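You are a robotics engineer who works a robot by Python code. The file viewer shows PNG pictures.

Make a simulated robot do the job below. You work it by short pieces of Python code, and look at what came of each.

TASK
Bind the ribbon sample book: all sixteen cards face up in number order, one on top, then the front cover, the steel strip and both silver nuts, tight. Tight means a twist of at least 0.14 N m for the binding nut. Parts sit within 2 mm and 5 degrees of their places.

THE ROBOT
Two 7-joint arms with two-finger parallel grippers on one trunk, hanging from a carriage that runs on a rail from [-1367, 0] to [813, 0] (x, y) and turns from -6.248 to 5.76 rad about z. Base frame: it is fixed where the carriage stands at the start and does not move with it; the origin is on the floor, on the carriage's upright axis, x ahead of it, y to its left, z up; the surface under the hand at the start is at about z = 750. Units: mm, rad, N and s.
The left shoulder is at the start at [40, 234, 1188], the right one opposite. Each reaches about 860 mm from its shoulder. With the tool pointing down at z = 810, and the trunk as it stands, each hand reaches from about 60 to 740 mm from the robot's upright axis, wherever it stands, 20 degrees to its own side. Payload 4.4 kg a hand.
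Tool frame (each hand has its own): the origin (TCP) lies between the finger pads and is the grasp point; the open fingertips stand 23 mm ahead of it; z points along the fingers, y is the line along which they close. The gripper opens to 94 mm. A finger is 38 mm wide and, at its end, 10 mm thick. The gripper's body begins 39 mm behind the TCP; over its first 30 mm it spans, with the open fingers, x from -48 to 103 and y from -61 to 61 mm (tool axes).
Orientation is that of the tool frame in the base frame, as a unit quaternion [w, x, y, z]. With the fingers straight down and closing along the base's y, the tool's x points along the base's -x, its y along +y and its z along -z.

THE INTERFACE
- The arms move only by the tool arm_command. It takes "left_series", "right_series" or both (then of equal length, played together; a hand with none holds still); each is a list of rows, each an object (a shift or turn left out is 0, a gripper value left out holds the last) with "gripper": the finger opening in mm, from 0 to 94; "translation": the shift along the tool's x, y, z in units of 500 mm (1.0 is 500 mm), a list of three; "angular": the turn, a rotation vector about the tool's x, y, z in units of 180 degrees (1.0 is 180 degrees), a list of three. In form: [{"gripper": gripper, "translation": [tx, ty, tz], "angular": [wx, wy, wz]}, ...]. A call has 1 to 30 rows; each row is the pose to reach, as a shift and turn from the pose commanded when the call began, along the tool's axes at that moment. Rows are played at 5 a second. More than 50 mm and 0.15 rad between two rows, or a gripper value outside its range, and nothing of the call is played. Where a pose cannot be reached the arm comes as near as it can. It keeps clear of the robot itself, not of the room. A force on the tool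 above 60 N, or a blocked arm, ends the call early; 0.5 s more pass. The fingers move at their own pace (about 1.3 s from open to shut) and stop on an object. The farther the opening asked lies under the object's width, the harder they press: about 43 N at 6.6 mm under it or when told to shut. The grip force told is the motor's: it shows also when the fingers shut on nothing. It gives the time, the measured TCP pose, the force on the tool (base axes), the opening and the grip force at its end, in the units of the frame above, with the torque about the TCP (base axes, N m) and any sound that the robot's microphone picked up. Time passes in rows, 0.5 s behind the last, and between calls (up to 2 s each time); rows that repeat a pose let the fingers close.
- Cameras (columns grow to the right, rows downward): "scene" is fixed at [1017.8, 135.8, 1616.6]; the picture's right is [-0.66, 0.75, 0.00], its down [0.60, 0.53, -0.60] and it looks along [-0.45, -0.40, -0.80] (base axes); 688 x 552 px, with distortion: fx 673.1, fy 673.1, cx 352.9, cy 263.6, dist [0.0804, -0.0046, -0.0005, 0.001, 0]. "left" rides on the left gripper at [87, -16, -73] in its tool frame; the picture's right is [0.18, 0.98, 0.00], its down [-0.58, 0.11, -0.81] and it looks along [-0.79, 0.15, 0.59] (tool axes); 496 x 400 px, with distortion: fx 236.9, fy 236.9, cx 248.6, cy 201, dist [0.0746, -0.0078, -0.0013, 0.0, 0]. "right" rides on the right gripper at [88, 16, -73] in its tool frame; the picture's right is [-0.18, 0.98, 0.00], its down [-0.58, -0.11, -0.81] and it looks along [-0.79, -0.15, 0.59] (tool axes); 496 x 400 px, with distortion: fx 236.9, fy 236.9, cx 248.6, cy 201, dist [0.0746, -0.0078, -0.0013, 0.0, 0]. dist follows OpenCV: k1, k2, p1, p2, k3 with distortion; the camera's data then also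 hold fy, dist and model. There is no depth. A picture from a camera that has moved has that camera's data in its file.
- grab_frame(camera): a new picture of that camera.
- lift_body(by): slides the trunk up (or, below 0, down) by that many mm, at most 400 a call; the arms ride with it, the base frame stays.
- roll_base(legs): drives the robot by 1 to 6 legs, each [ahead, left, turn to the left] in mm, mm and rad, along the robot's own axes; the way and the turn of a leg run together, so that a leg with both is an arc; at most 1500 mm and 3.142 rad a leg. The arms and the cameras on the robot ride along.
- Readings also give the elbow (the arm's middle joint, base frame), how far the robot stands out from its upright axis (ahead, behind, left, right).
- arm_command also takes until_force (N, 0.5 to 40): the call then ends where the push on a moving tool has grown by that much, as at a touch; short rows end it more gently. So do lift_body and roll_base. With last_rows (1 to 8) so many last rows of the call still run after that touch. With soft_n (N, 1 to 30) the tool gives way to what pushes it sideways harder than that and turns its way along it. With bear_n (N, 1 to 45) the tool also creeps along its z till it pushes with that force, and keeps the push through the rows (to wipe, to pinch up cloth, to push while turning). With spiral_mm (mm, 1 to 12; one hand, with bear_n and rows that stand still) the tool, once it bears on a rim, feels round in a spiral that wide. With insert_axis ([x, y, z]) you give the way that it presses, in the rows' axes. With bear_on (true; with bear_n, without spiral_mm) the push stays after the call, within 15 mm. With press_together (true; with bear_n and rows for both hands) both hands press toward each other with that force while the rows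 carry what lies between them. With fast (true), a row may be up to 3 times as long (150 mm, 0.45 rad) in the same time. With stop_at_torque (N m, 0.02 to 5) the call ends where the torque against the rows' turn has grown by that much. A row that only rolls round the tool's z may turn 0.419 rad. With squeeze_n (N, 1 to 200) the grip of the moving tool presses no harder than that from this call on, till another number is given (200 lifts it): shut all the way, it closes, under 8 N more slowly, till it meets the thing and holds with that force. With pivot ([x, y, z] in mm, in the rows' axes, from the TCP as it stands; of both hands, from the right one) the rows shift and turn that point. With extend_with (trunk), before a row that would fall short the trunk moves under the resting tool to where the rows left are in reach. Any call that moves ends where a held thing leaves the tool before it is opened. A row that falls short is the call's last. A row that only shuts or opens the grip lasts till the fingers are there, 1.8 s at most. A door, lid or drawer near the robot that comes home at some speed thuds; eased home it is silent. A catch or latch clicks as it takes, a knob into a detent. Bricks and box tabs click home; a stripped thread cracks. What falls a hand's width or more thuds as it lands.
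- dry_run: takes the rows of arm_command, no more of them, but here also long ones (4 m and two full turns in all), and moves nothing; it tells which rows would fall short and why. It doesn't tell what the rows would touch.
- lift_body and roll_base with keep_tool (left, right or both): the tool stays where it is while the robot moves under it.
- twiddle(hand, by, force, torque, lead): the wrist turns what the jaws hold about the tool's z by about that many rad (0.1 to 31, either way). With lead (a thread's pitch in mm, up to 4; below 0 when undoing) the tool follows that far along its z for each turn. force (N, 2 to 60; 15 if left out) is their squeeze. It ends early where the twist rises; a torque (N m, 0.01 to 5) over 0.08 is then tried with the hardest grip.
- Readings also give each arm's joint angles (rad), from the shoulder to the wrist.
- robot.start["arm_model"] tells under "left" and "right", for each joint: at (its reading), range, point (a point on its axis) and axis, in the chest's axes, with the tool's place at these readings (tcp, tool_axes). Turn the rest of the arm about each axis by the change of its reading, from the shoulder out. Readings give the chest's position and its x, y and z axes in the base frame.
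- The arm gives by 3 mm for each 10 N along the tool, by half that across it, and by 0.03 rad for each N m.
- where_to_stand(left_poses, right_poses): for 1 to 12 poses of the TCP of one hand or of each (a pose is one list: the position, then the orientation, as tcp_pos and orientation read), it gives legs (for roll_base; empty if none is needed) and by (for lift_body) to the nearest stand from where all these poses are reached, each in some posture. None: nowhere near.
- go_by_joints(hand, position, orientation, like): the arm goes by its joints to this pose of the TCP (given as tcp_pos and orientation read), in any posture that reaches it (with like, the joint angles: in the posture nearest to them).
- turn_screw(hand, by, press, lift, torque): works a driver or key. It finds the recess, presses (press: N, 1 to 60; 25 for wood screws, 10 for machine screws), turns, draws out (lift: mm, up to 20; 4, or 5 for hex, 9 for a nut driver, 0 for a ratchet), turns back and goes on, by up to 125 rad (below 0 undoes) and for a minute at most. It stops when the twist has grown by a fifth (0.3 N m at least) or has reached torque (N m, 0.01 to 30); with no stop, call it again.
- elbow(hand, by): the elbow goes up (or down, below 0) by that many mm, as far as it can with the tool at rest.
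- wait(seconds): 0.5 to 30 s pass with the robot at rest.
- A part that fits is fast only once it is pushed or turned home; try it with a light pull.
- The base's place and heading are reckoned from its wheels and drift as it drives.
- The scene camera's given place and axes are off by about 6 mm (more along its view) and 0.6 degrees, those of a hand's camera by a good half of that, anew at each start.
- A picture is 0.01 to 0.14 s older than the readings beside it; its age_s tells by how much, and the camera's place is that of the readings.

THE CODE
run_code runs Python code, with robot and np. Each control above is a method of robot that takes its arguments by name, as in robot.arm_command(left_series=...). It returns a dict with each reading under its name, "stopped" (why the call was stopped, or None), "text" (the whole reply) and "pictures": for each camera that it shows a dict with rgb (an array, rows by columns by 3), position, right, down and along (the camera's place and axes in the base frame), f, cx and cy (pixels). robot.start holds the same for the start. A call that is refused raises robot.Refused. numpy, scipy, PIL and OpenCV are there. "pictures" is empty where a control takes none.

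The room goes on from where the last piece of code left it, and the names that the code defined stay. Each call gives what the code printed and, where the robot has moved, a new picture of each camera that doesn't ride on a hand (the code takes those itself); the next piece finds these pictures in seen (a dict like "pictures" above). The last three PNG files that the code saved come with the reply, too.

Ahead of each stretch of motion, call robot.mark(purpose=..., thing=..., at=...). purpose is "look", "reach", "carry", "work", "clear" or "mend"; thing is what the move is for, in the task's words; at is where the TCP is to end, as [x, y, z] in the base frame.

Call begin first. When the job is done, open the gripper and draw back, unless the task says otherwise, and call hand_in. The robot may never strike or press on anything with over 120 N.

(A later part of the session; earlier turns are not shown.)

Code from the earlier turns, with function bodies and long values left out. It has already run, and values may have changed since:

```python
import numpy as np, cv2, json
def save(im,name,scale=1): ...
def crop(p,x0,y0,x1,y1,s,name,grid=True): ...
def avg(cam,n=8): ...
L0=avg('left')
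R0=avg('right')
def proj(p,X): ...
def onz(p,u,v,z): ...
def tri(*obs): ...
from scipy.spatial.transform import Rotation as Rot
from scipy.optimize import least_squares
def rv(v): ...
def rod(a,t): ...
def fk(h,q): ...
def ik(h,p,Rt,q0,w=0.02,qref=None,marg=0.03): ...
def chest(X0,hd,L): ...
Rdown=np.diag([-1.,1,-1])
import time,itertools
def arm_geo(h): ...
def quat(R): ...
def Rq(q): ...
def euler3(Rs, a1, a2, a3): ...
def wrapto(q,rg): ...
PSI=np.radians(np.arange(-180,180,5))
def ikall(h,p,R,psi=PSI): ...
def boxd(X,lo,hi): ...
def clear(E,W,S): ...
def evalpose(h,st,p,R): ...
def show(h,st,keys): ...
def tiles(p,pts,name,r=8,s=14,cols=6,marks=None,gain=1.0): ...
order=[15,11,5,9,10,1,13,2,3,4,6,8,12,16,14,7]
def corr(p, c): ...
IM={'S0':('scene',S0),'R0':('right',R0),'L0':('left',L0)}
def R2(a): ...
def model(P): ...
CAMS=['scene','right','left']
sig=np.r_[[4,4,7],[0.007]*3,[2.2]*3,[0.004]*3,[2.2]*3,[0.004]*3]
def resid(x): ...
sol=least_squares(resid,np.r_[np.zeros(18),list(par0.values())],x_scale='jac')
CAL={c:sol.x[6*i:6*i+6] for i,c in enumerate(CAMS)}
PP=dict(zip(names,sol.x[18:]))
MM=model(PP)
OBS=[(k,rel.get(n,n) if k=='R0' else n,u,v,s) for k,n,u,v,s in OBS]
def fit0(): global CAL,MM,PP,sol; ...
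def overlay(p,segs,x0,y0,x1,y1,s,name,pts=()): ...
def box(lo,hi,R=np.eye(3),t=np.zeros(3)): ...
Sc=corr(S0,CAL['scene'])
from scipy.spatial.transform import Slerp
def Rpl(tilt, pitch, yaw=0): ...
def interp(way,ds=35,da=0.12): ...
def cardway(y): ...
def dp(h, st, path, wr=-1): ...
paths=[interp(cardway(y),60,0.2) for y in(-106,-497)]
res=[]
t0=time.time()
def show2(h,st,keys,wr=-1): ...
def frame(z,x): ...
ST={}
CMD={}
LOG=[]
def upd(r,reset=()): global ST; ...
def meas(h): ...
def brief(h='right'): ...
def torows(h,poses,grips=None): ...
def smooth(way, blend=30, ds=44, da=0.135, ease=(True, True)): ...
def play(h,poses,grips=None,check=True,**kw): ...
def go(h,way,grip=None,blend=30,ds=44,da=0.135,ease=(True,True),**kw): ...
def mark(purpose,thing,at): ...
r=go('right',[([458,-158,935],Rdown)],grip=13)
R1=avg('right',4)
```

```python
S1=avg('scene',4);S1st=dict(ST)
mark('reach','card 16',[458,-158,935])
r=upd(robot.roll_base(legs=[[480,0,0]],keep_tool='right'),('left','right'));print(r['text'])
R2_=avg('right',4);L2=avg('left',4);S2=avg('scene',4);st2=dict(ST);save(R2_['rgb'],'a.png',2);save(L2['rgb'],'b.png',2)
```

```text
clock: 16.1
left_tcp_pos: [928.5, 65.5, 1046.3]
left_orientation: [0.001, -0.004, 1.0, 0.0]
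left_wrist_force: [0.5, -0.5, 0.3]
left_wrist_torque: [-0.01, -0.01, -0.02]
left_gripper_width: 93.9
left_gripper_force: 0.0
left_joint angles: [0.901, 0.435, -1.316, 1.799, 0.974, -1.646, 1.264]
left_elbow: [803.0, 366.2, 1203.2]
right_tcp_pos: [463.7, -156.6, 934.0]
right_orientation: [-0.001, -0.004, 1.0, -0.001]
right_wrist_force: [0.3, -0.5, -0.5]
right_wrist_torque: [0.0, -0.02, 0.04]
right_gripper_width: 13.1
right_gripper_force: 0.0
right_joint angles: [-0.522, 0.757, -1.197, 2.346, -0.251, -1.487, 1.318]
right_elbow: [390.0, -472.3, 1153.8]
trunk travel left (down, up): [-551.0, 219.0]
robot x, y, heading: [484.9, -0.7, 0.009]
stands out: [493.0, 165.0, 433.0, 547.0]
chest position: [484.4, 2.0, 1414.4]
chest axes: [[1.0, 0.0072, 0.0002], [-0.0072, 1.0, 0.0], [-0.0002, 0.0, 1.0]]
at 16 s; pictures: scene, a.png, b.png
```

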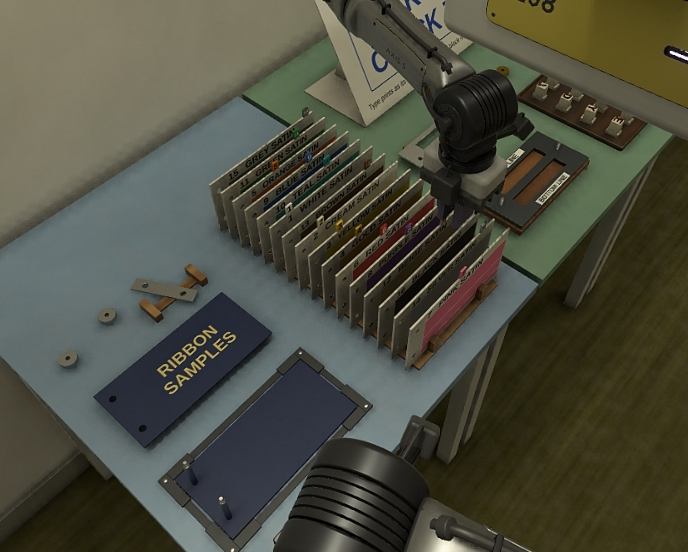

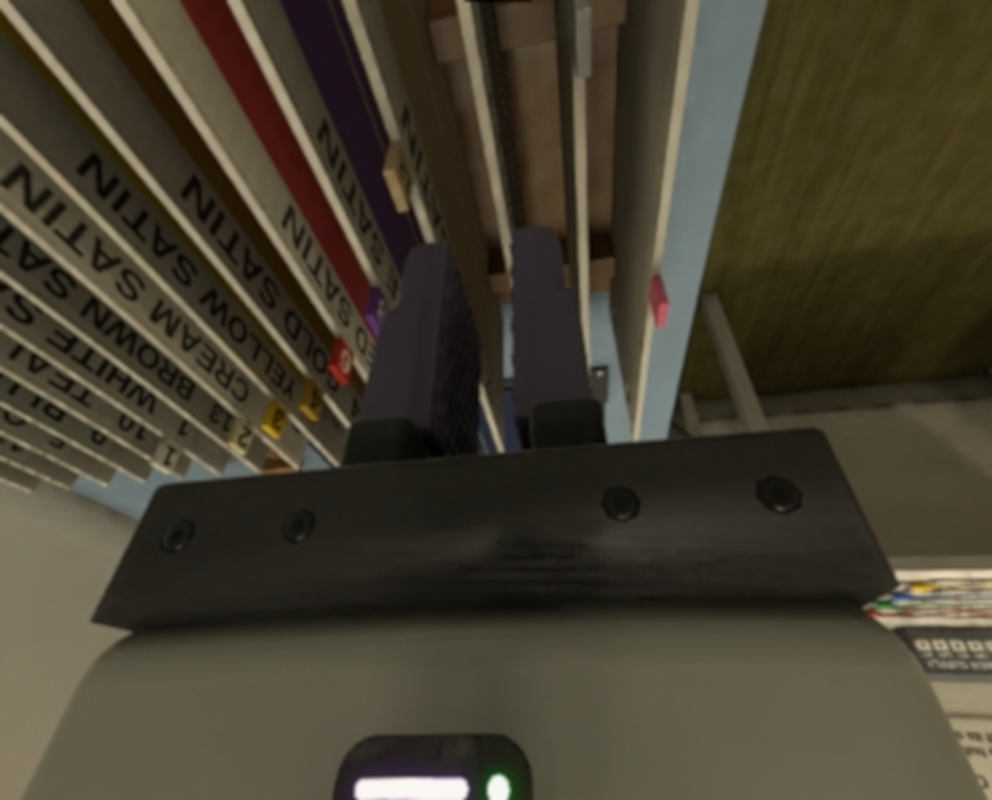

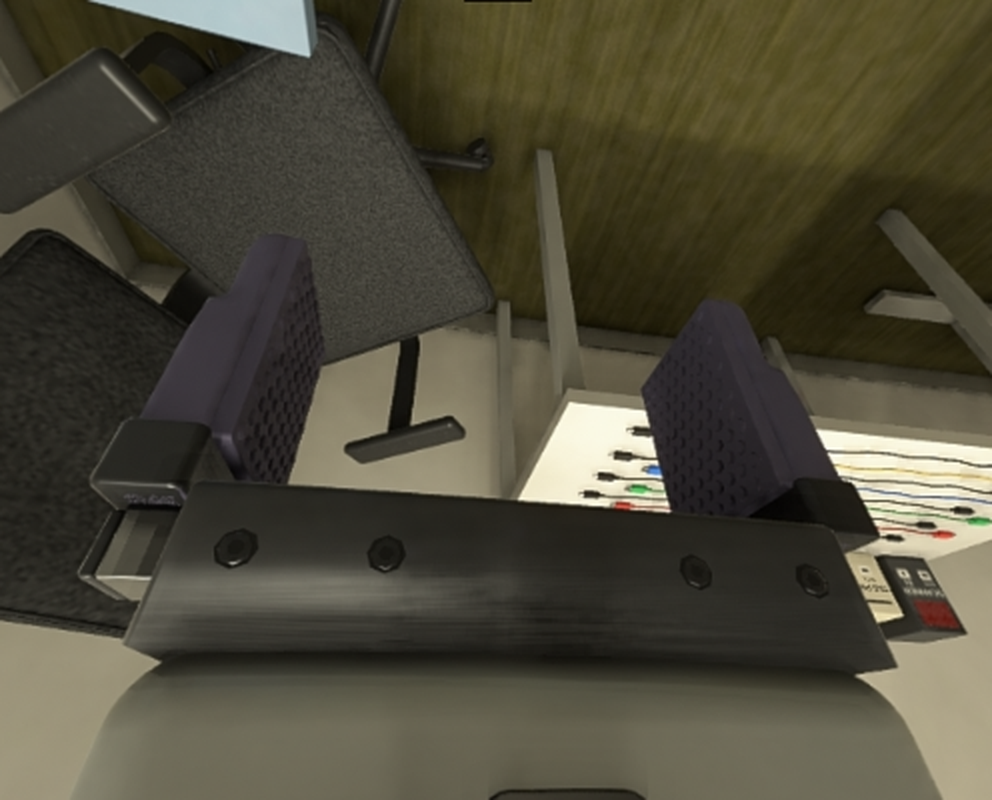

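```python
def chest_now(): return np.array(ST['chest position']),np.array(ST['chest axes']).T
def handcam(h,p,R):
    ref={'left':L0,'right':R0}[h];p0=np.array(robot.start[h+'_tcp_pos']);Rt=Rq(robot.start[h+'_orientation'])
    q=dict(ref);q['position']=np.array(p)+R@Rt.T@(ref['position']-p0)
    for k in('right','down','along'):q[k]=R@Rt.T@ref[k]
    return q
pL=np.array([920,-42,862.]);RL=frame([0,-1,-.3],[1,0,0])
cam=handcam('left',pL,RL);cam['rgb']=L2['rgb']
sg=box([708,-233,755],[938,-123,803])+[[MM['p1b'],MM['p1t']],[MM['p2b'],MM['p2t']]]
overlay(cam,sg,0,0,496,400,2,'a.png');print(cam['position'])
c,Rc=chest_now()
Q,marg,E,W=ikall('left',Rc.T@(pL-c),Rc.T@RL);q0=np.array(ST['left_joint angles'])
cost=np.where(marg>0.3,np.abs(Q-q0).sum(2),99);i,j=np.unravel_index(cost.argmin(),cost.shape);qL=Q[i,j];print(qL,Rc@E[i]+c)
corners=np.array([[x,y,z] for x in(-48,20) for y in(-62,62) for z in(-60,23)]+[[103,-16,-73]])
for t in np.linspace(0,1,11):
    P_,R_,pts,_=fk('left',q0+(qL-q0)*t);P_=Rc@P_+c;R_=Rc@R_;X=corners@R_.T+P_
    print(t.round(1),P_.round(),X.min(0).round(),X.max(0).round())
# what would the gripper hide from the scene camera
sg=box([-48,-62,-100],[30,62,23],RL,pL)+box([-50,-50,-215],[50,50,-110],RL,pL)+box([75,-30,-90],[103,0,-60],RL,pL)+box([708,-233,822],[938,-123,825])
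overlay(Sc,sg,100,250,560,552,2,'b.png')
```

```text
[1007.3    32.31  865.92]
[ 0.55  0.22 -1.29  0.92  2.46 -0.74  2.63] [ 723.08  289.59 1100.92]
0.0 [ 929.   68. 1046.] [ 826.    5. 1023.] [ 977.  130. 1119.]
0.1 [ 914.   50. 1021.] [829. -17. 986.] [ 983.  126. 1113.]
0.2 [ 900.   31. 1001.] [840. -37. 957.] [ 985.  119. 1108.]
0.3 [889.  13. 984.] [828. -54. 937.] [ 984.  107. 1102.]
0.4 [883.  -5. 971.] [815. -66. 916.] [ 979.   93. 1092.]
0.5 [880. -21. 958.] [813. -74. 892.] [ 969.   75. 1075.]
0.6 [883. -34. 945.] [809. -77. 870.] [ 968.   55. 1050.]
0.7 [889. -44. 930.] [808. -76. 849.] [ 983.   35. 1016.]
0.8 [899. -49. 911.] [820. -86. 830.] [1008.   34.  992.]
0.9 [910. -48. 889.] [842. -90. 813.] [1022.   34.  969.]
1.0 [920. -42. 862.] [872. -82. 796.] [1023.   33.  939.]
at 16 s; pictures: a.png, b.png
```

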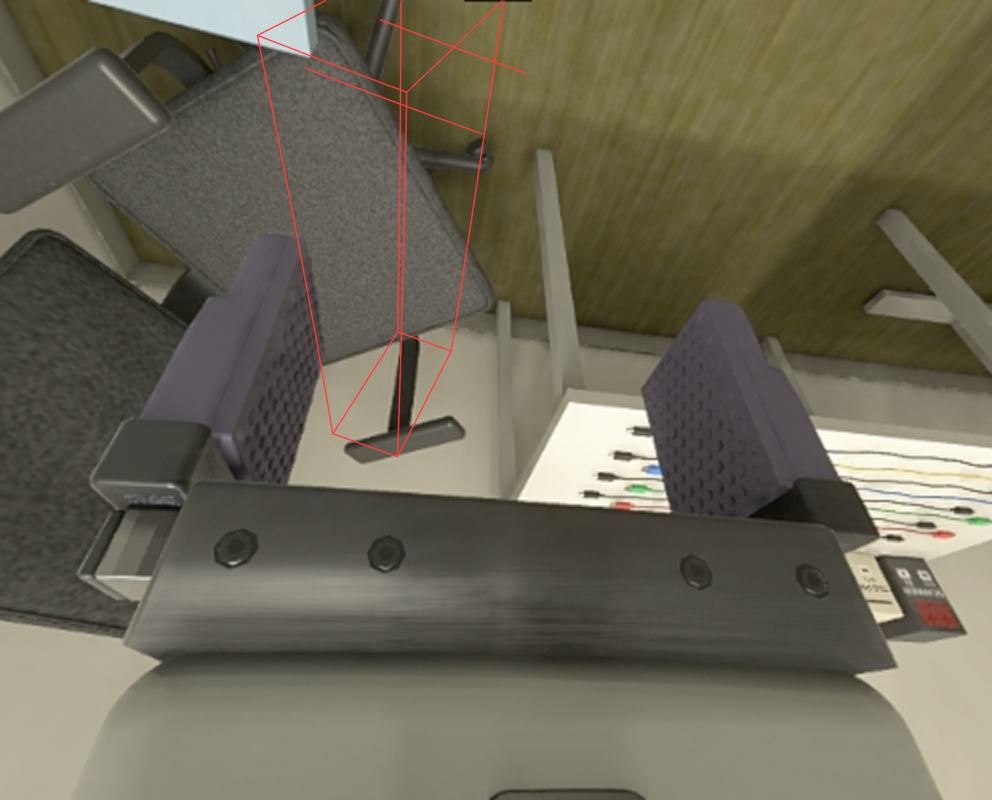

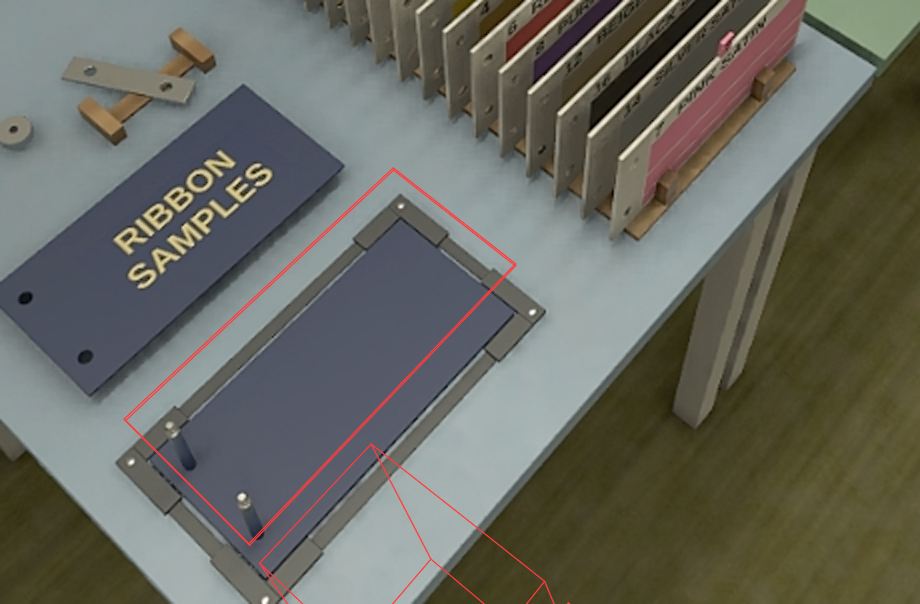

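```python
pL=np.array([925,-38,853.]);RL=frame([0.12,-1,-.27],[1,0,0])
Q,marg,E,W=ikall('left',Rc.T@(pL-c),Rc.T@RL)
cost=np.where(marg>0.25,np.abs(Q-q0).sum(2),99);i,j=np.unravel_index(cost.argmin(),cost.shape);qL=Q[i,j];print(qL,Rc@E[i]+c)
mark('look','binding posts',pL)
r=upd(robot.go_by_joints(hand='left',position=pL.tolist(),orientation=quat(RL),like=qL.tolist()));CMD['left']=(pL,RL);print(r['text'])
L3=avg('left',8);S3=avg('scene',8);R3=avg('right',4);st3=dict(ST);save(L3['rgb'],'a.png',2.5)
```

```text
[ 0.49  0.21 -1.21  0.91  2.5  -0.69  2.53] [ 706.11  286.69 1090.24]
clock: 18.6
left_tcp_pos: [923.8, -37.6, 853.0]
left_orientation: [0.607, 0.793, 0.036, 0.044]
left_wrist_force: [0.4, -1.1, 0.0]
left_wrist_torque: [-0.01, 0.03, 0.01]
left_gripper_width: 93.9
left_gripper_force: 0.0
left_joint angles: [0.463, 0.202, -1.147, 0.911, 2.421, -0.705, 2.573]
left_elbow: [698.1, 283.7, 1087.1]
right_tcp_pos: [463.3, -156.8, 934.1]
right_orientation: [-0.001, -0.004, 1.0, -0.001]
right_wrist_force: [-0.5, -0.1, -0.1]
right_wrist_torque: [0.03, -0.02, 0.03]
right_gripper_width: 13.1
right_gripper_force: 0.0
right_joint angles: [-0.522, 0.757, -1.197, 2.346, -0.25, -1.487, 1.316]
right_elbow: [390.0, -472.3, 1153.8]
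trunk travel left (down, up): [-551.0, 219.0]
robot x, y, heading: [484.8, -0.7, 0.009]
stands out: [547.0, 165.0, 365.0, 547.0]
chest position: [484.1, 1.9, 1414.3]
chest axes: [[1.0, 0.0072, -0.0001], [-0.0072, 1.0, -0.0001], [0.0001, 0.0001, 1.0]]
at 19 s; pictures: scene, a.png
```

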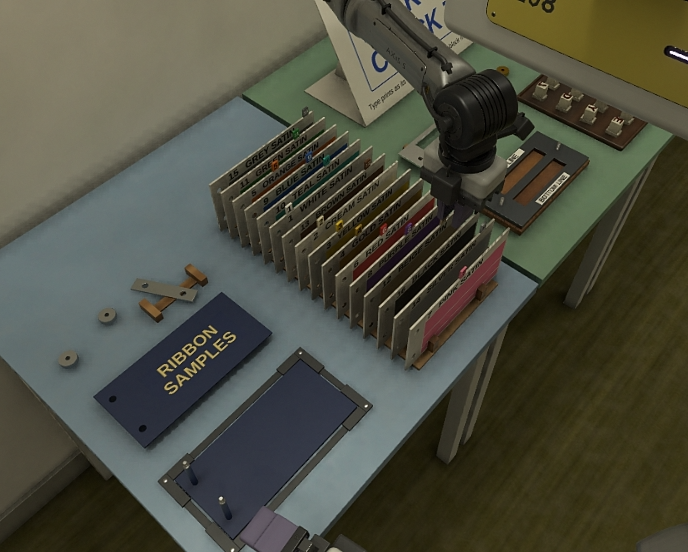

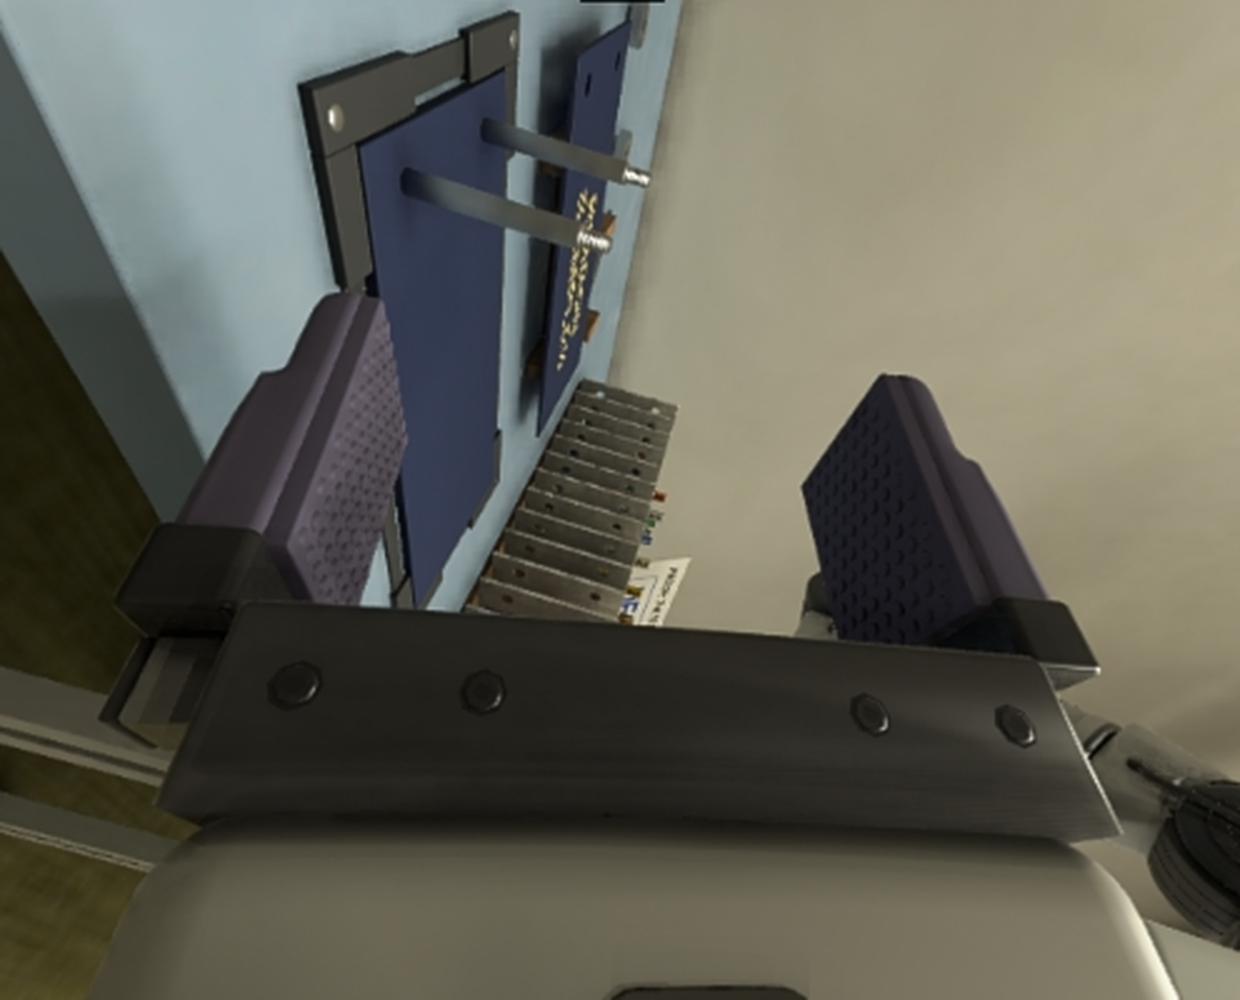

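```python
crop(L3,110,0,280,120,7,'a.png');crop(L3,185,100,300,255,7,'b.png')
segs=lambda M:[[M['p1b'],M['p1t']],[M['p2b'],M['p2t']],[M[k] for k in('k1','k2','k3','k4','k1')],[M[k] for k in('cv1','cv2','cv3','cv4','cv1')]]+[[M[f'a{n}'],M[f'b{n}']] for n in order]
overlay(corr(R3,CAL['right']),segs(MM),0,0,400,260,3,'c.png')
```

```text
at 19 s; pictures: a.png, b.png, c.png
```

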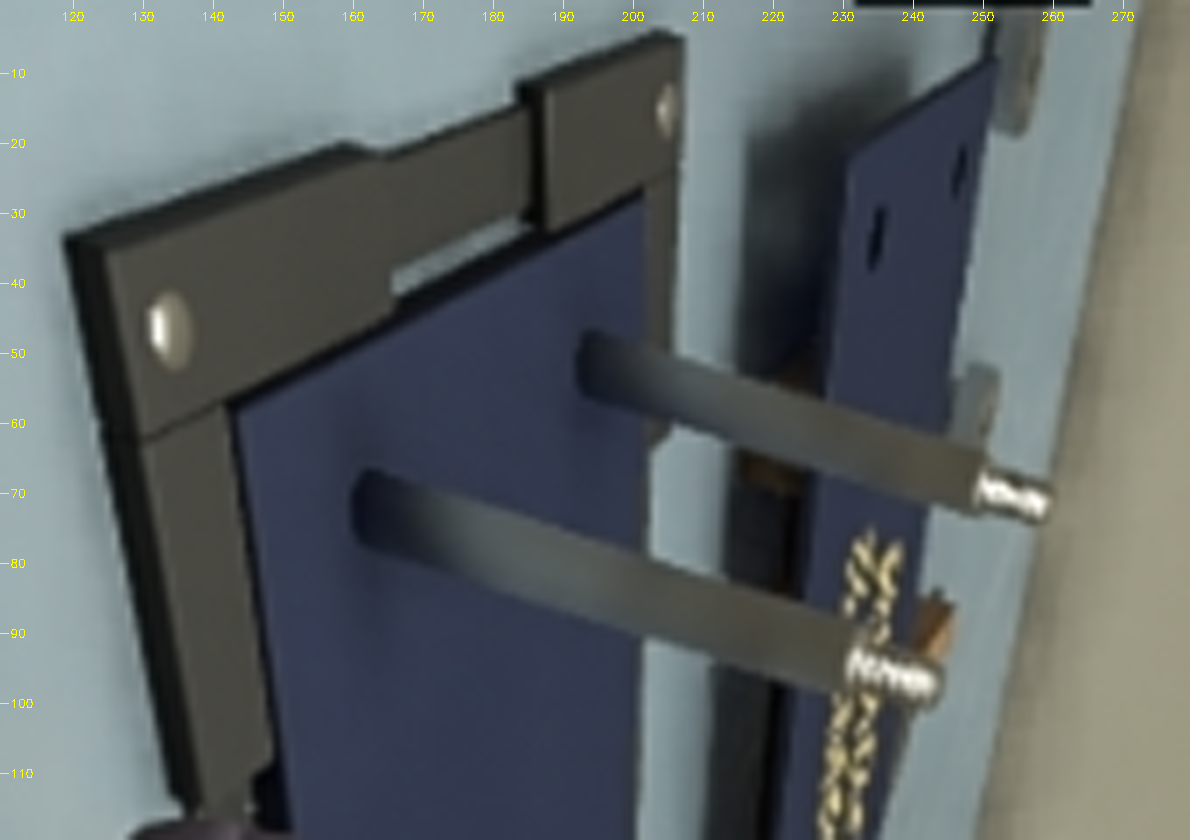

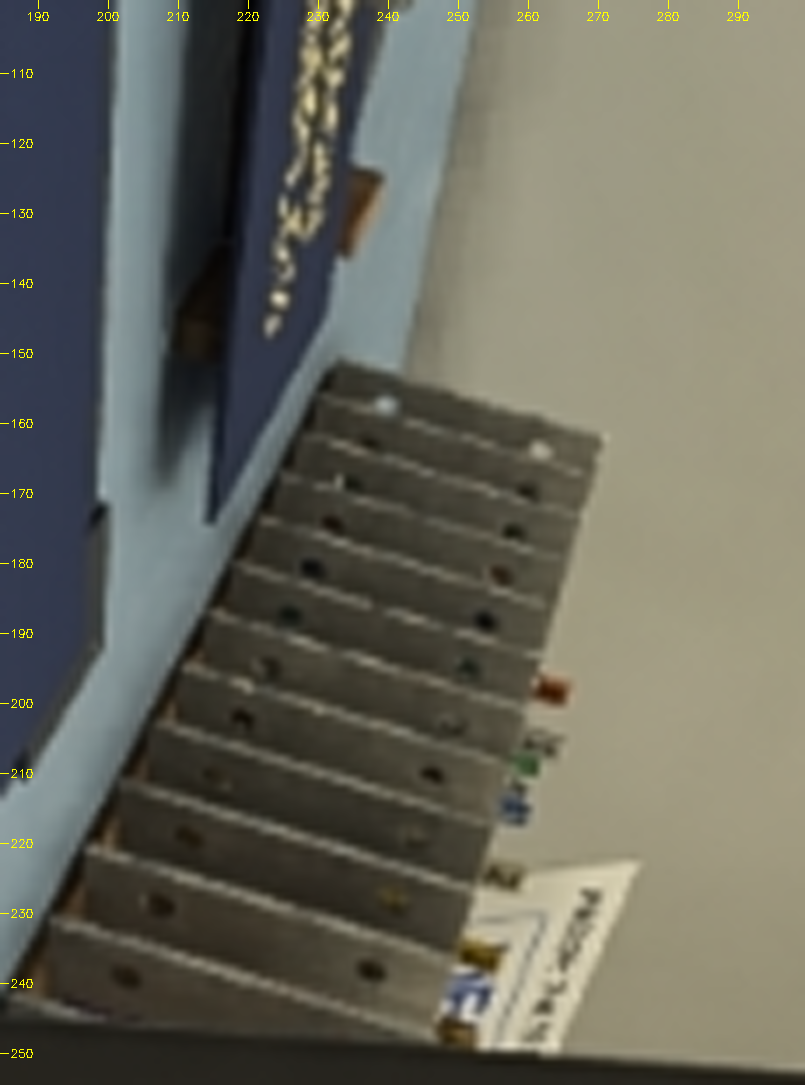

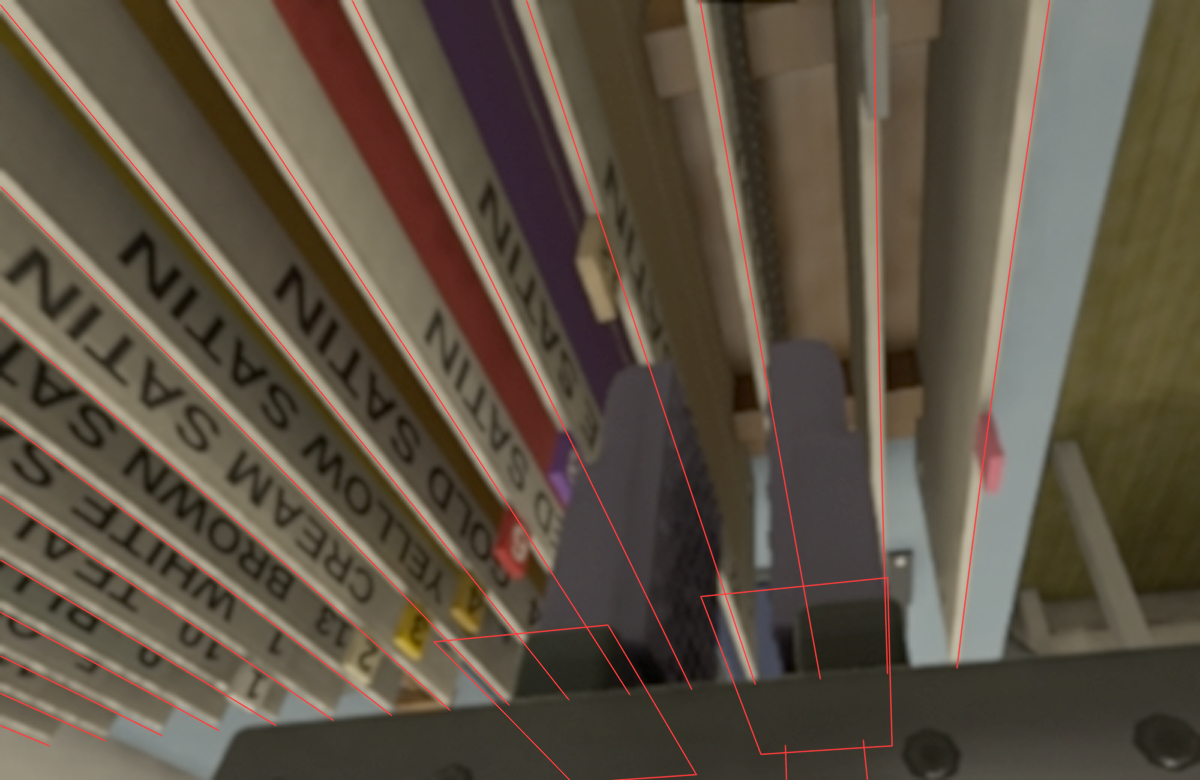

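```python
from scipy.ndimage import map_coordinates, gaussian_filter1d
def gray(p): return (p['rgb'].astype(float)@[0.3,0.5,0.2])
def profile(g,uv,n,half,along=None,na=1):
    t=np.arange(-half,half+1e-6,0.1);offs=np.arange(-na,na+1) if along is not None else [0]
    return t,np.mean([map_coordinates(g,[uv[1]+t*n[1]+(o*along[1] if o else 0),uv[0]+t*n[0]+(o*along[0] if o else 0)],order=3,prefilter=False,mode='nearest') for o in offs],0)
def ridge_pts(p,cam,A,B,ts,half=6):
    g=gray(p);out=[]
    for s in ts:
        X=A+(B-A)*s;uv=proj(cam,X)[0];d=proj(cam,X+(B-A)*0.01)[0]-uv;d/=np.linalg.norm(d);n=np.array([-d[1],d[0]])
        if not(8<uv[0]<g.shape[1]-8 and 8<uv[1]<g.shape[0]-8):continue
        t,pr=profile(g,uv,n,half,d);gr=np.gradient(pr);i,j=gr.argmax(),gr.argmin()
        if i<j and i>2 and j<len(t)-3 and min(gr[i],-gr[j])>0.9: out.append((uv+n*(t[i]+t[j])/2,t[j]-t[i]))
    return out
RID=[]
IM.update({'R3':('right',R3),'L3':('left',L3),'R1':('right',R1)})
for k,cards,ts in (('R3',[7,14,16,12,8,6,4,3],np.linspace(0.45,0.95,14)),('R1',[7,14,16,12,8,6,4,3],np.linspace(0.45,0.95,14)),('R0',[15,11,5,9,10,1,13,2,3,4],np.linspace(0.4,0.9,10)),('L0',[7,14,16,12],np.linspace(0.1,0.6,8))):
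    c_,p=IM[k];cam=corr(p,CAL[c_])
    for n in cards:
        pts=ridge_pts(p,cam,MM[f'a{n}'],MM[f'b{n}'],ts,7 if k in('R3','R1') else 5)
        RID+=[(k,n,*uv) for uv,w in pts]
print(len(RID))
l3={'j4':(133.7,46.7),'j3':(204.6,15.3),'k2':(143.3,58.3),'k1':(201.3,27.3),'cv2':(230.5,21.7),'cv1':(251.7,8),'cv3':(215.3,174.2),'cv4':(231.3,144.5),'h2':(234.8,33.5),'h1':(246.6,24),'p2b':(162.3,72),'p1b':(193.8,52),'p2t':(242.5,96.7),'p1t':(258.6,71.7),'p2s':(231,93.8),'p1s':(249,68.8),'a15':(270.7,161.7),'c15h2':(239.7,157.4),'c15h1':(261.7,163.8),'c10h2':(229,180.7),'c10h1':(253.7,188.3),'c2h2':(219.3,202.2),'c2h1':(246.1,210.1),'c6h2':(207.3,228.7),'c6h1':(237.5,238)}
tiles(L3,l3,'a.png',r=8,s=12,cols=7)
tiles(S3,{'p1t':(184.3,462.2),'p2t':(220.4,497.9),'p1b':(194.2,481.6),'p2b':(228.2,516.2),'h1':(112.2,398),'h2':(142,427.6),'j1':(299.8,352.5),'j2':(365.7,405.4),'j3':(165,480.4),'n1':(67.2,357.3),'n2':(106.3,313.9),'k3':(356.7,406.8)},'b.png',r=8,s=14)
```

```text
255
at 19 s; pictures: a.png, b.png
```

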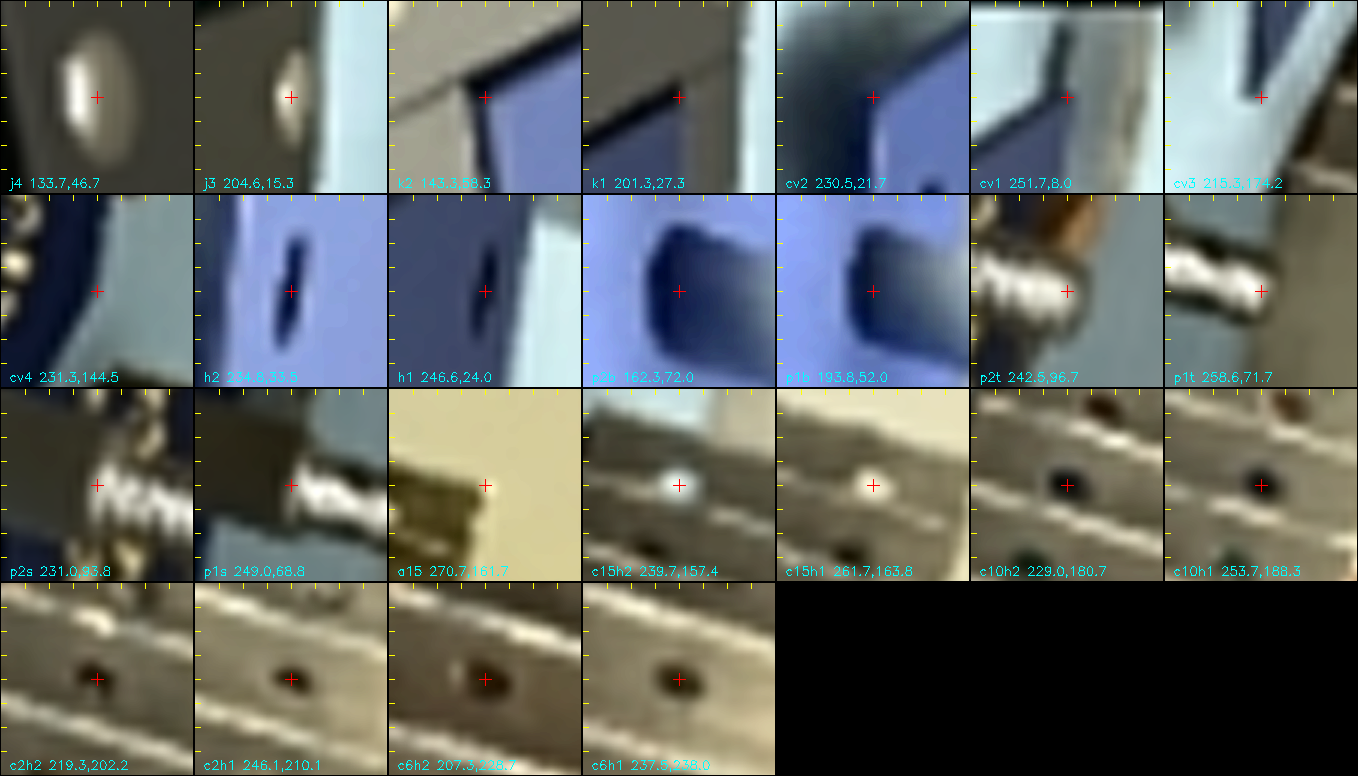

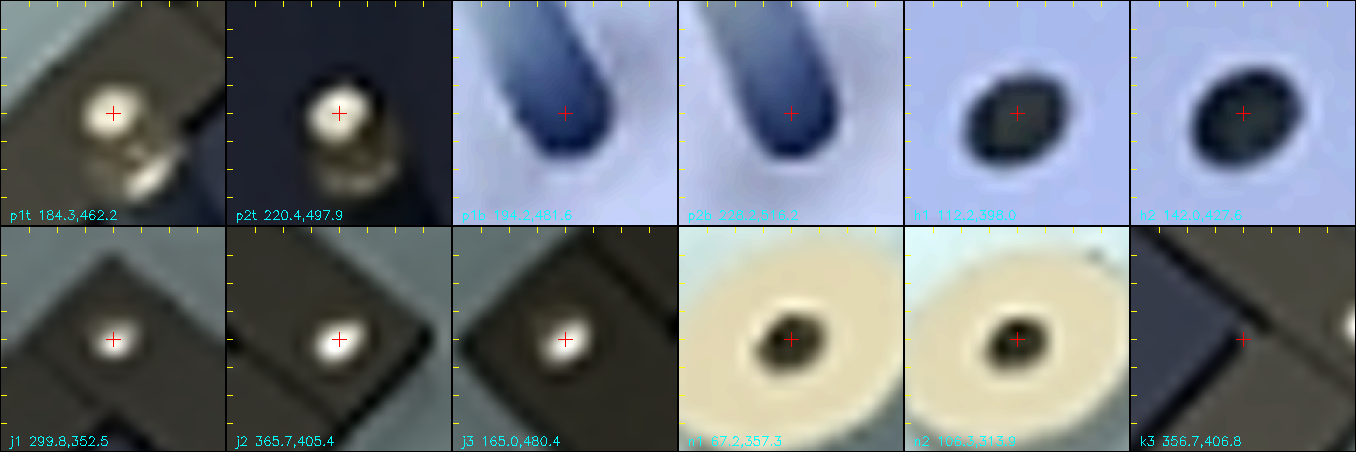

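```python
fix={('S0','h1'):(112.2,398.4),('S0','h2'):(142.1,427.9),('S0','p1b'):(194.3,481.6),('S0','n1'):(67.2,357.5),('S0','n2'):(106.2,314.1),('S0','k3'):(356.9,406.2),('S0','j2'):(365.7,405.5)}
OBS=[(k,n,*fix.get((k,n),(u,v)),s) for k,n,u,v,s in OBS if k!='L3']
l3.update({'k2':(143.5,58.4),'k1':(201.5,27.5),'cv1':(252.1,7.8),'h1':(246.5,23.7),'h2':(234.8,33.6),'p2t':(243,96.9),'p1t':(259,71.6),'c10h2':(229,180.7),'c2h2':(219.1,202.1),'c6h2':(207.4,228.7),'p1s':(249,69.0),'p2s':(230.8,93.8)})
OBS+=[('L3',n,u,v,0.5 if n in('cv4','a15','cv3','p1s','p2s','j3','j4') else 0.3) for n,(u,v) in l3.items()]
par0=dict(PP);par0.update(ps=58,kx=0,ky=0,rk=0);names=list(par0)
model0=model
def model(P):
    M=model0(P);Ra=R2(P['ra']);Rj=R2(P['rj']+P['rk']);J=np.array([P['jx']+P['kx'],P['jy']+P['ky'],0])
    for n in order:
        for k,s in (('h1',1),('h2',-1)):M[f'c{n}{k}']=M[f'a{n}']+Ra@[-(P['kl']/2-P['px']),0,-P['Wc']/2+s*P['pd']/2]
    for k,(a,b) in dict(k4=(-1,-1),k3=(-1,1),k1=(1,-1),k2=(1,1)).items():M[k]=J+Rj@[a*P['kl']/2,b*P['kw']/2,P['kz']]
    for k,b in (('p1',-1),('p2',1)):M[k+'b']=J+Rj@[P['px'],b*P['pd']/2,P['kz']];M[k+'t']=M[k+'b']+[0,0,P['ph']];M[k+'s']=M[k+'b']+[0,0,P['ps']]
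    return M
HI=['R0','L0','R1','R3','L3']
def moved(p,d):
    q=dict(p);R=R2(d[2]);c0=np.array([480,0,0]);q['position']=R@(p['position']-c0)+c0+[d[0],d[1],0]
    for k in('right','down','along'):q[k]=R@p[k]
    return q
def cams_of(x):
    C={c:x[6*i:6*i+6] for i,c in enumerate(CAMS)};cam={}
    for k,(c,p) in IM.items():
        q=corr(p,C[c]+(x[21+6*HI.index(k):27+6*HI.index(k)] if k in HI else 0))
        cam[k]=moved(q,x[18:21]) if k in('R0','L0','R1','S0') else q
    return cam
NX=21+6*len(HI)
sig2=np.r_[sig,3,3,0.006,np.tile([.4,.4,.4,.0012,.0012,.0012],len(HI))]
RG={}
for k,n,u,v in RID:RG.setdefault((k,n),[]).append((u,v))
def normxy(p,uv):
    uv=np.array(uv,float);k1,k2,p1,p2,k3=p['dist'];xd=(uv[:,0]-p['cx'])/p['f'];yd=(uv[:,1]-p['cy'])/p['f'];x,y=xd,yd
    for i in range(25):
        r2=x*x+y*y;s=1+k1*r2+k2*r2**2;x,y=(xd-2*p1*x*y-p2*(r2+2*x*x))/s,(yd-p1*(r2+2*y*y)-2*p2*x*y)/s
    return np.c_[x,y,np.ones(len(x))]
RGn={k:normxy(IM[k[0]][1],v) for k,v in RG.items()}
def linedist(cam,A,B,xy):
    Rm=np.c_[cam['right'],cam['down'],cam['along']];l=np.cross((A-cam['position'])@Rm,(B-cam['position'])@Rm)
    return xy@l/np.hypot(l[0],l[1])*cam['f']
def resid(x):
    P=dict(zip(names,x[NX:]));M=model(P);cam=cams_of(x)
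    r=[(proj(cam[k],M[n])[0]-(u,v))/s for k,n,u,v,s in OBS]
    r+=[linedist(cam[k],M[f'a{n}'],M[f'b{n}'],xy)/0.8 for (k,n),xy in RGn.items()]
    return np.r_[np.concatenate(r),x[:NX]/sig2,P['kx']/.5,P['ky']/.5,P['rk']/.003,(P['kl']-230)/.3,(P['kw']-110)/.2,(P['pd']-64)/.1,(P['Wc']-110)/.2,(P['Lc']-230)/.4,(P['pitch']-26)/.03]
sol=least_squares(resid,np.r_[sol.x[:18],np.zeros(NX-18),list(par0.values())],x_scale='jac',loss='soft_l1',f_scale=2)
sd=np.sqrt(np.diag(np.linalg.inv(sol.jac.T@sol.jac)))
print(sol.cost,len(sol.fun));print(sol.x[:18].reshape(3,6)*[1,1,1,57.3,57.3,57.3],sol.x[18:21]*[1,1,57.3]);print(sol.x[21:NX].reshape(-1,6)*[1,1,1,57.3,57.3,57.3])
for n,v,s in zip(names,sol.x[NX:],sd[NX:]):print(n,round(v,3),'+-',round(s,3),end=' | ')
r=resid(sol.x)
print([(o[0],o[1],(r[2*i:2*i+2]*o[4]).round(1)) for i,o in enumerate(OBS) if np.abs(r[2*i:2*i+2]).max()>1.7])
CAL={c:sol.x[6*i:6*i+6] for i,c in enumerate(CAMS)};PP=dict(zip(names,sol.x[NX:]));MM=model(PP);CF=cams_of(sol.x)
print({k:MM[k] for k in ['p1t','p2t','a7','a15','b7','a16','b16']})
def circ(c,r,R=np.eye(3),n=24): return [np.array(c)+R@[r*np.cos(a),r*np.sin(a),0] for a in np.linspace(0,2*np.pi,n+1)]
sg=[circ(MM[k+'b'],4) for k in('p1','p2')]+[circ(MM[k+'s'],4) for k in('p1','p2')]+[circ(MM[k+'t'],3) for k in('p1','p2')]+[circ(MM[k],5) for k in('h1','h2')]
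overlay(CF['L3'],sg,150,10,270,110,10,'a.png');overlay(CF['S0'],sg,100,385,240,525,8,'b.png')
```

```text
83.15224459498259 513
[[ 4.16  7.96 -1.14  0.43  0.33  0.44]
 [ 2.03  2.8   1.26 -0.45 -0.07 -0.26]
 [ 0.   -4.64 -0.44 -0.07  0.11  0.33]] [ 0.34 -0.27 -0.04]
[[-0.13 -0.25  0.34  0.01 -0.02  0.02]
 [ 0.02 -0.02 -0.1  -0.   -0.   -0.01]
 [ 0.08 -0.24  0.16  0.    0.    0.01]
 [ 0.11  0.75 -0.5  -0.04  0.01 -0.05]
 [-0.02 -0.08  0.08 -0.    0.01  0.04]]
ax 621.983 +- 1.699 | ay -495.64 +- 1.332 | az 866.138 +- 1.515 | pitch 26.043 +- 0.028 | ra -0.005 +- 0.002 | Lc 229.66 +- 0.338 | Wc 110.015 +- 0.196 | jx 824.47 +- 1.342 | jy -175.155 +- 1.321 | jz 755.341 +- 1.533 | jl 245.655 +- 0.391 | jw 125.903 +- 0.335 | rj -0.005 +- 0.003 | kl 229.741 +- 0.273 | kw 109.998 +- 0.179 | kz 755.905 +- 1.512 | px 99.993 +- 0.179 | pd 63.994 +- 0.094 | ph 66.485 +- 0.319 | cx 823.39 +- 1.451 | cy -341.324 +- 1.376 | cz 769.436 +- 1.512 | rc -0.003 +- 0.003 | n1x 924.536 +- 1.677 | n1y -478.591 +- 1.781 | n2x 844.715 +- 1.707 | n2y -497.711 +- 1.625 | nz 761.491 +- 1.761 | ps 56.453 +- 0.397 | kx -0.184 +- 0.224 | ky -0.497 +- 0.287 | rk -0.002 +- 0.002 | [('R0', 'a8', array([-0.9, -0. ])), ('R0', 'a16', array([0.6, 0. ])), ('L3', 'k1', array([0.8, 0.1])), ('L3', 'p1b', array([-0.5, -0.7]))]
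{'p1t': array([ 924.08, -208.27,  822.39]), 'p2t': array([ 924.48, -144.27,  822.39]), 'a7': array([ 623.77, -105.  ,  866.14]), 'a15': array([ 621.98, -495.64,  866.14]), 'b7': array([ 394.11, -103.95,  866.14]), 'a16': array([ 623.53, -157.09,  866.14]), 'b16': array([ 393.87, -156.04,  866.14])}
at 19 s; pictures: a.png, b.png
```

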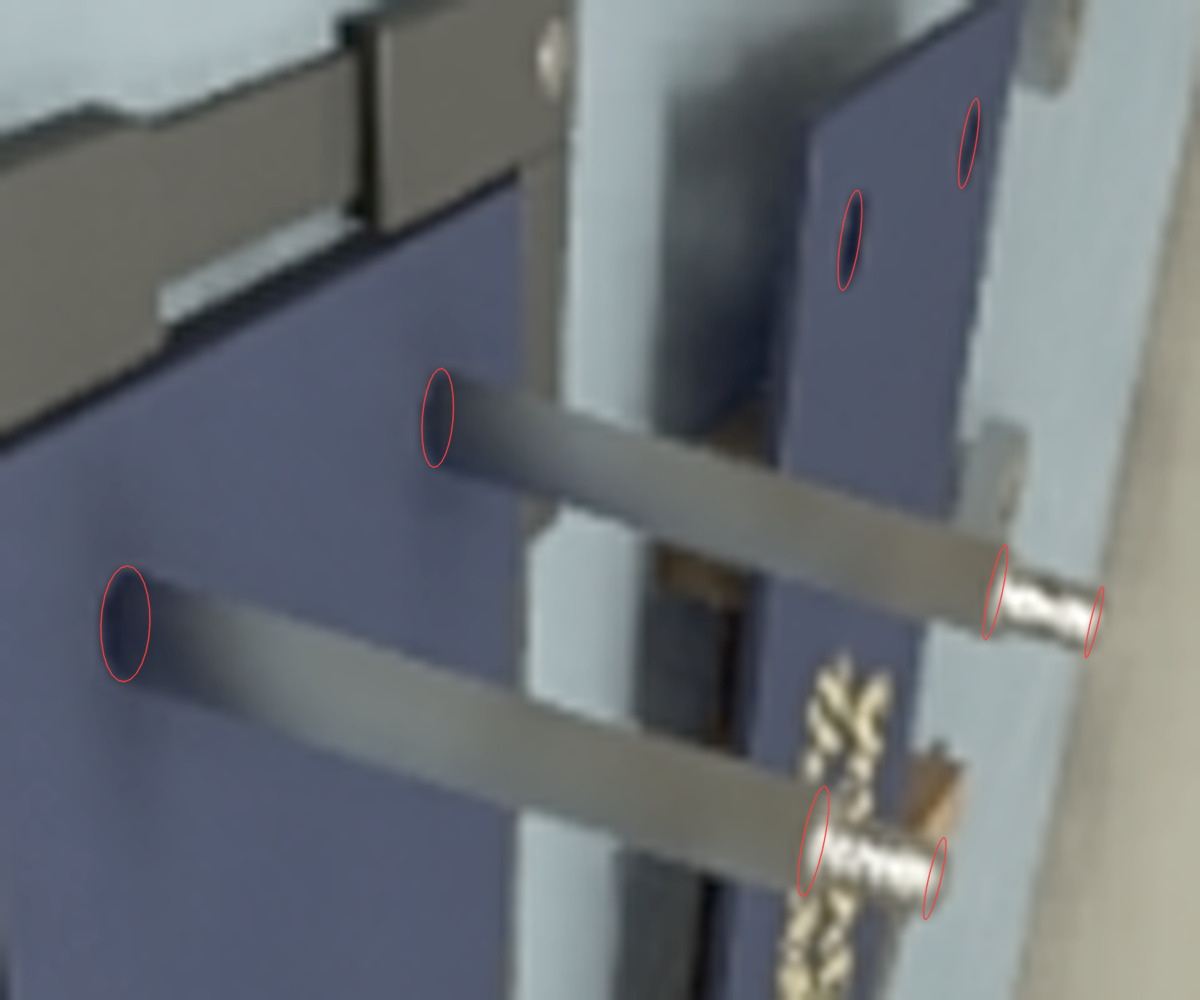

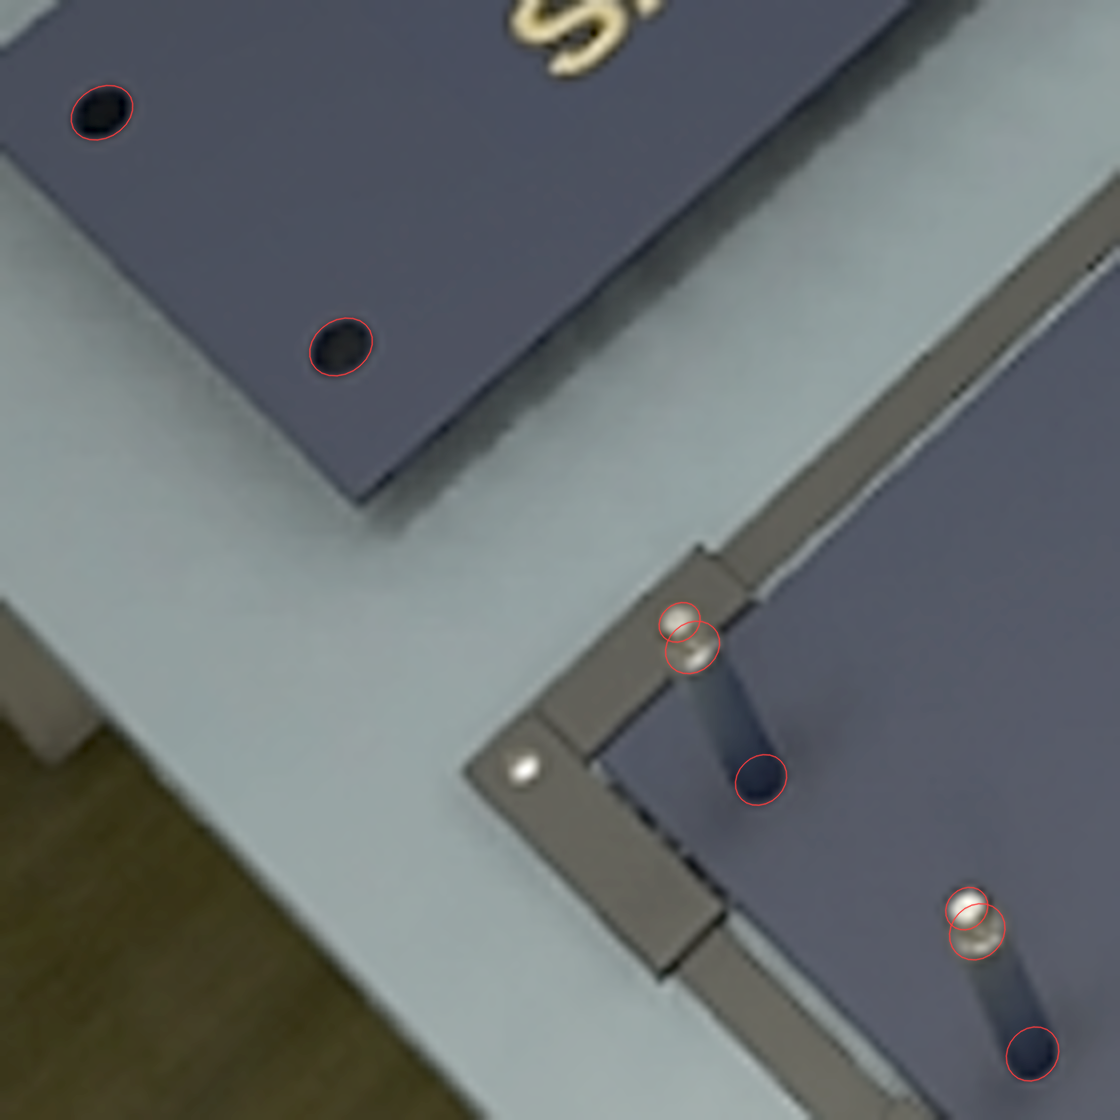

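```python
Rpick=R2(PP['ra'])@Rdown
DG=146.0
def pickpos(n): 
    return MM[f'a{n}']+R2(PP['ra'])@[-(15+DG),0.2,1.0]
print(pickpos(16))
mark('reach','card 16',pickpos(16))
r=go('right',[(pickpos(16)+[0,0,35],Rpick),(pickpos(16),Rpick)],blend=10,ds=25);brief()
R4=avg('right',4);save(R4['rgb'],'a.png',2.5)
```

```text
[ 462.53 -156.15  867.14]
t=20.2 stop=None p=[ 462.5 -156.7  868.5] err=[-0.03 -0.55  1.36] rerr=[-0.   -0.11  0.15] w=13.1 gf=0.0 F=[-0.8, 0.1, -0.3] T=[0.0, -0.01, 0.0]
   q=[-0.492, 0.709, -1.171, 2.128, -0.222, -1.321, 1.33] el=[393.4, -456.0, 1141.2] chest=[484.2, 2.0, 1414.3] {}
at 20 s; pictures: scene, a.png
```

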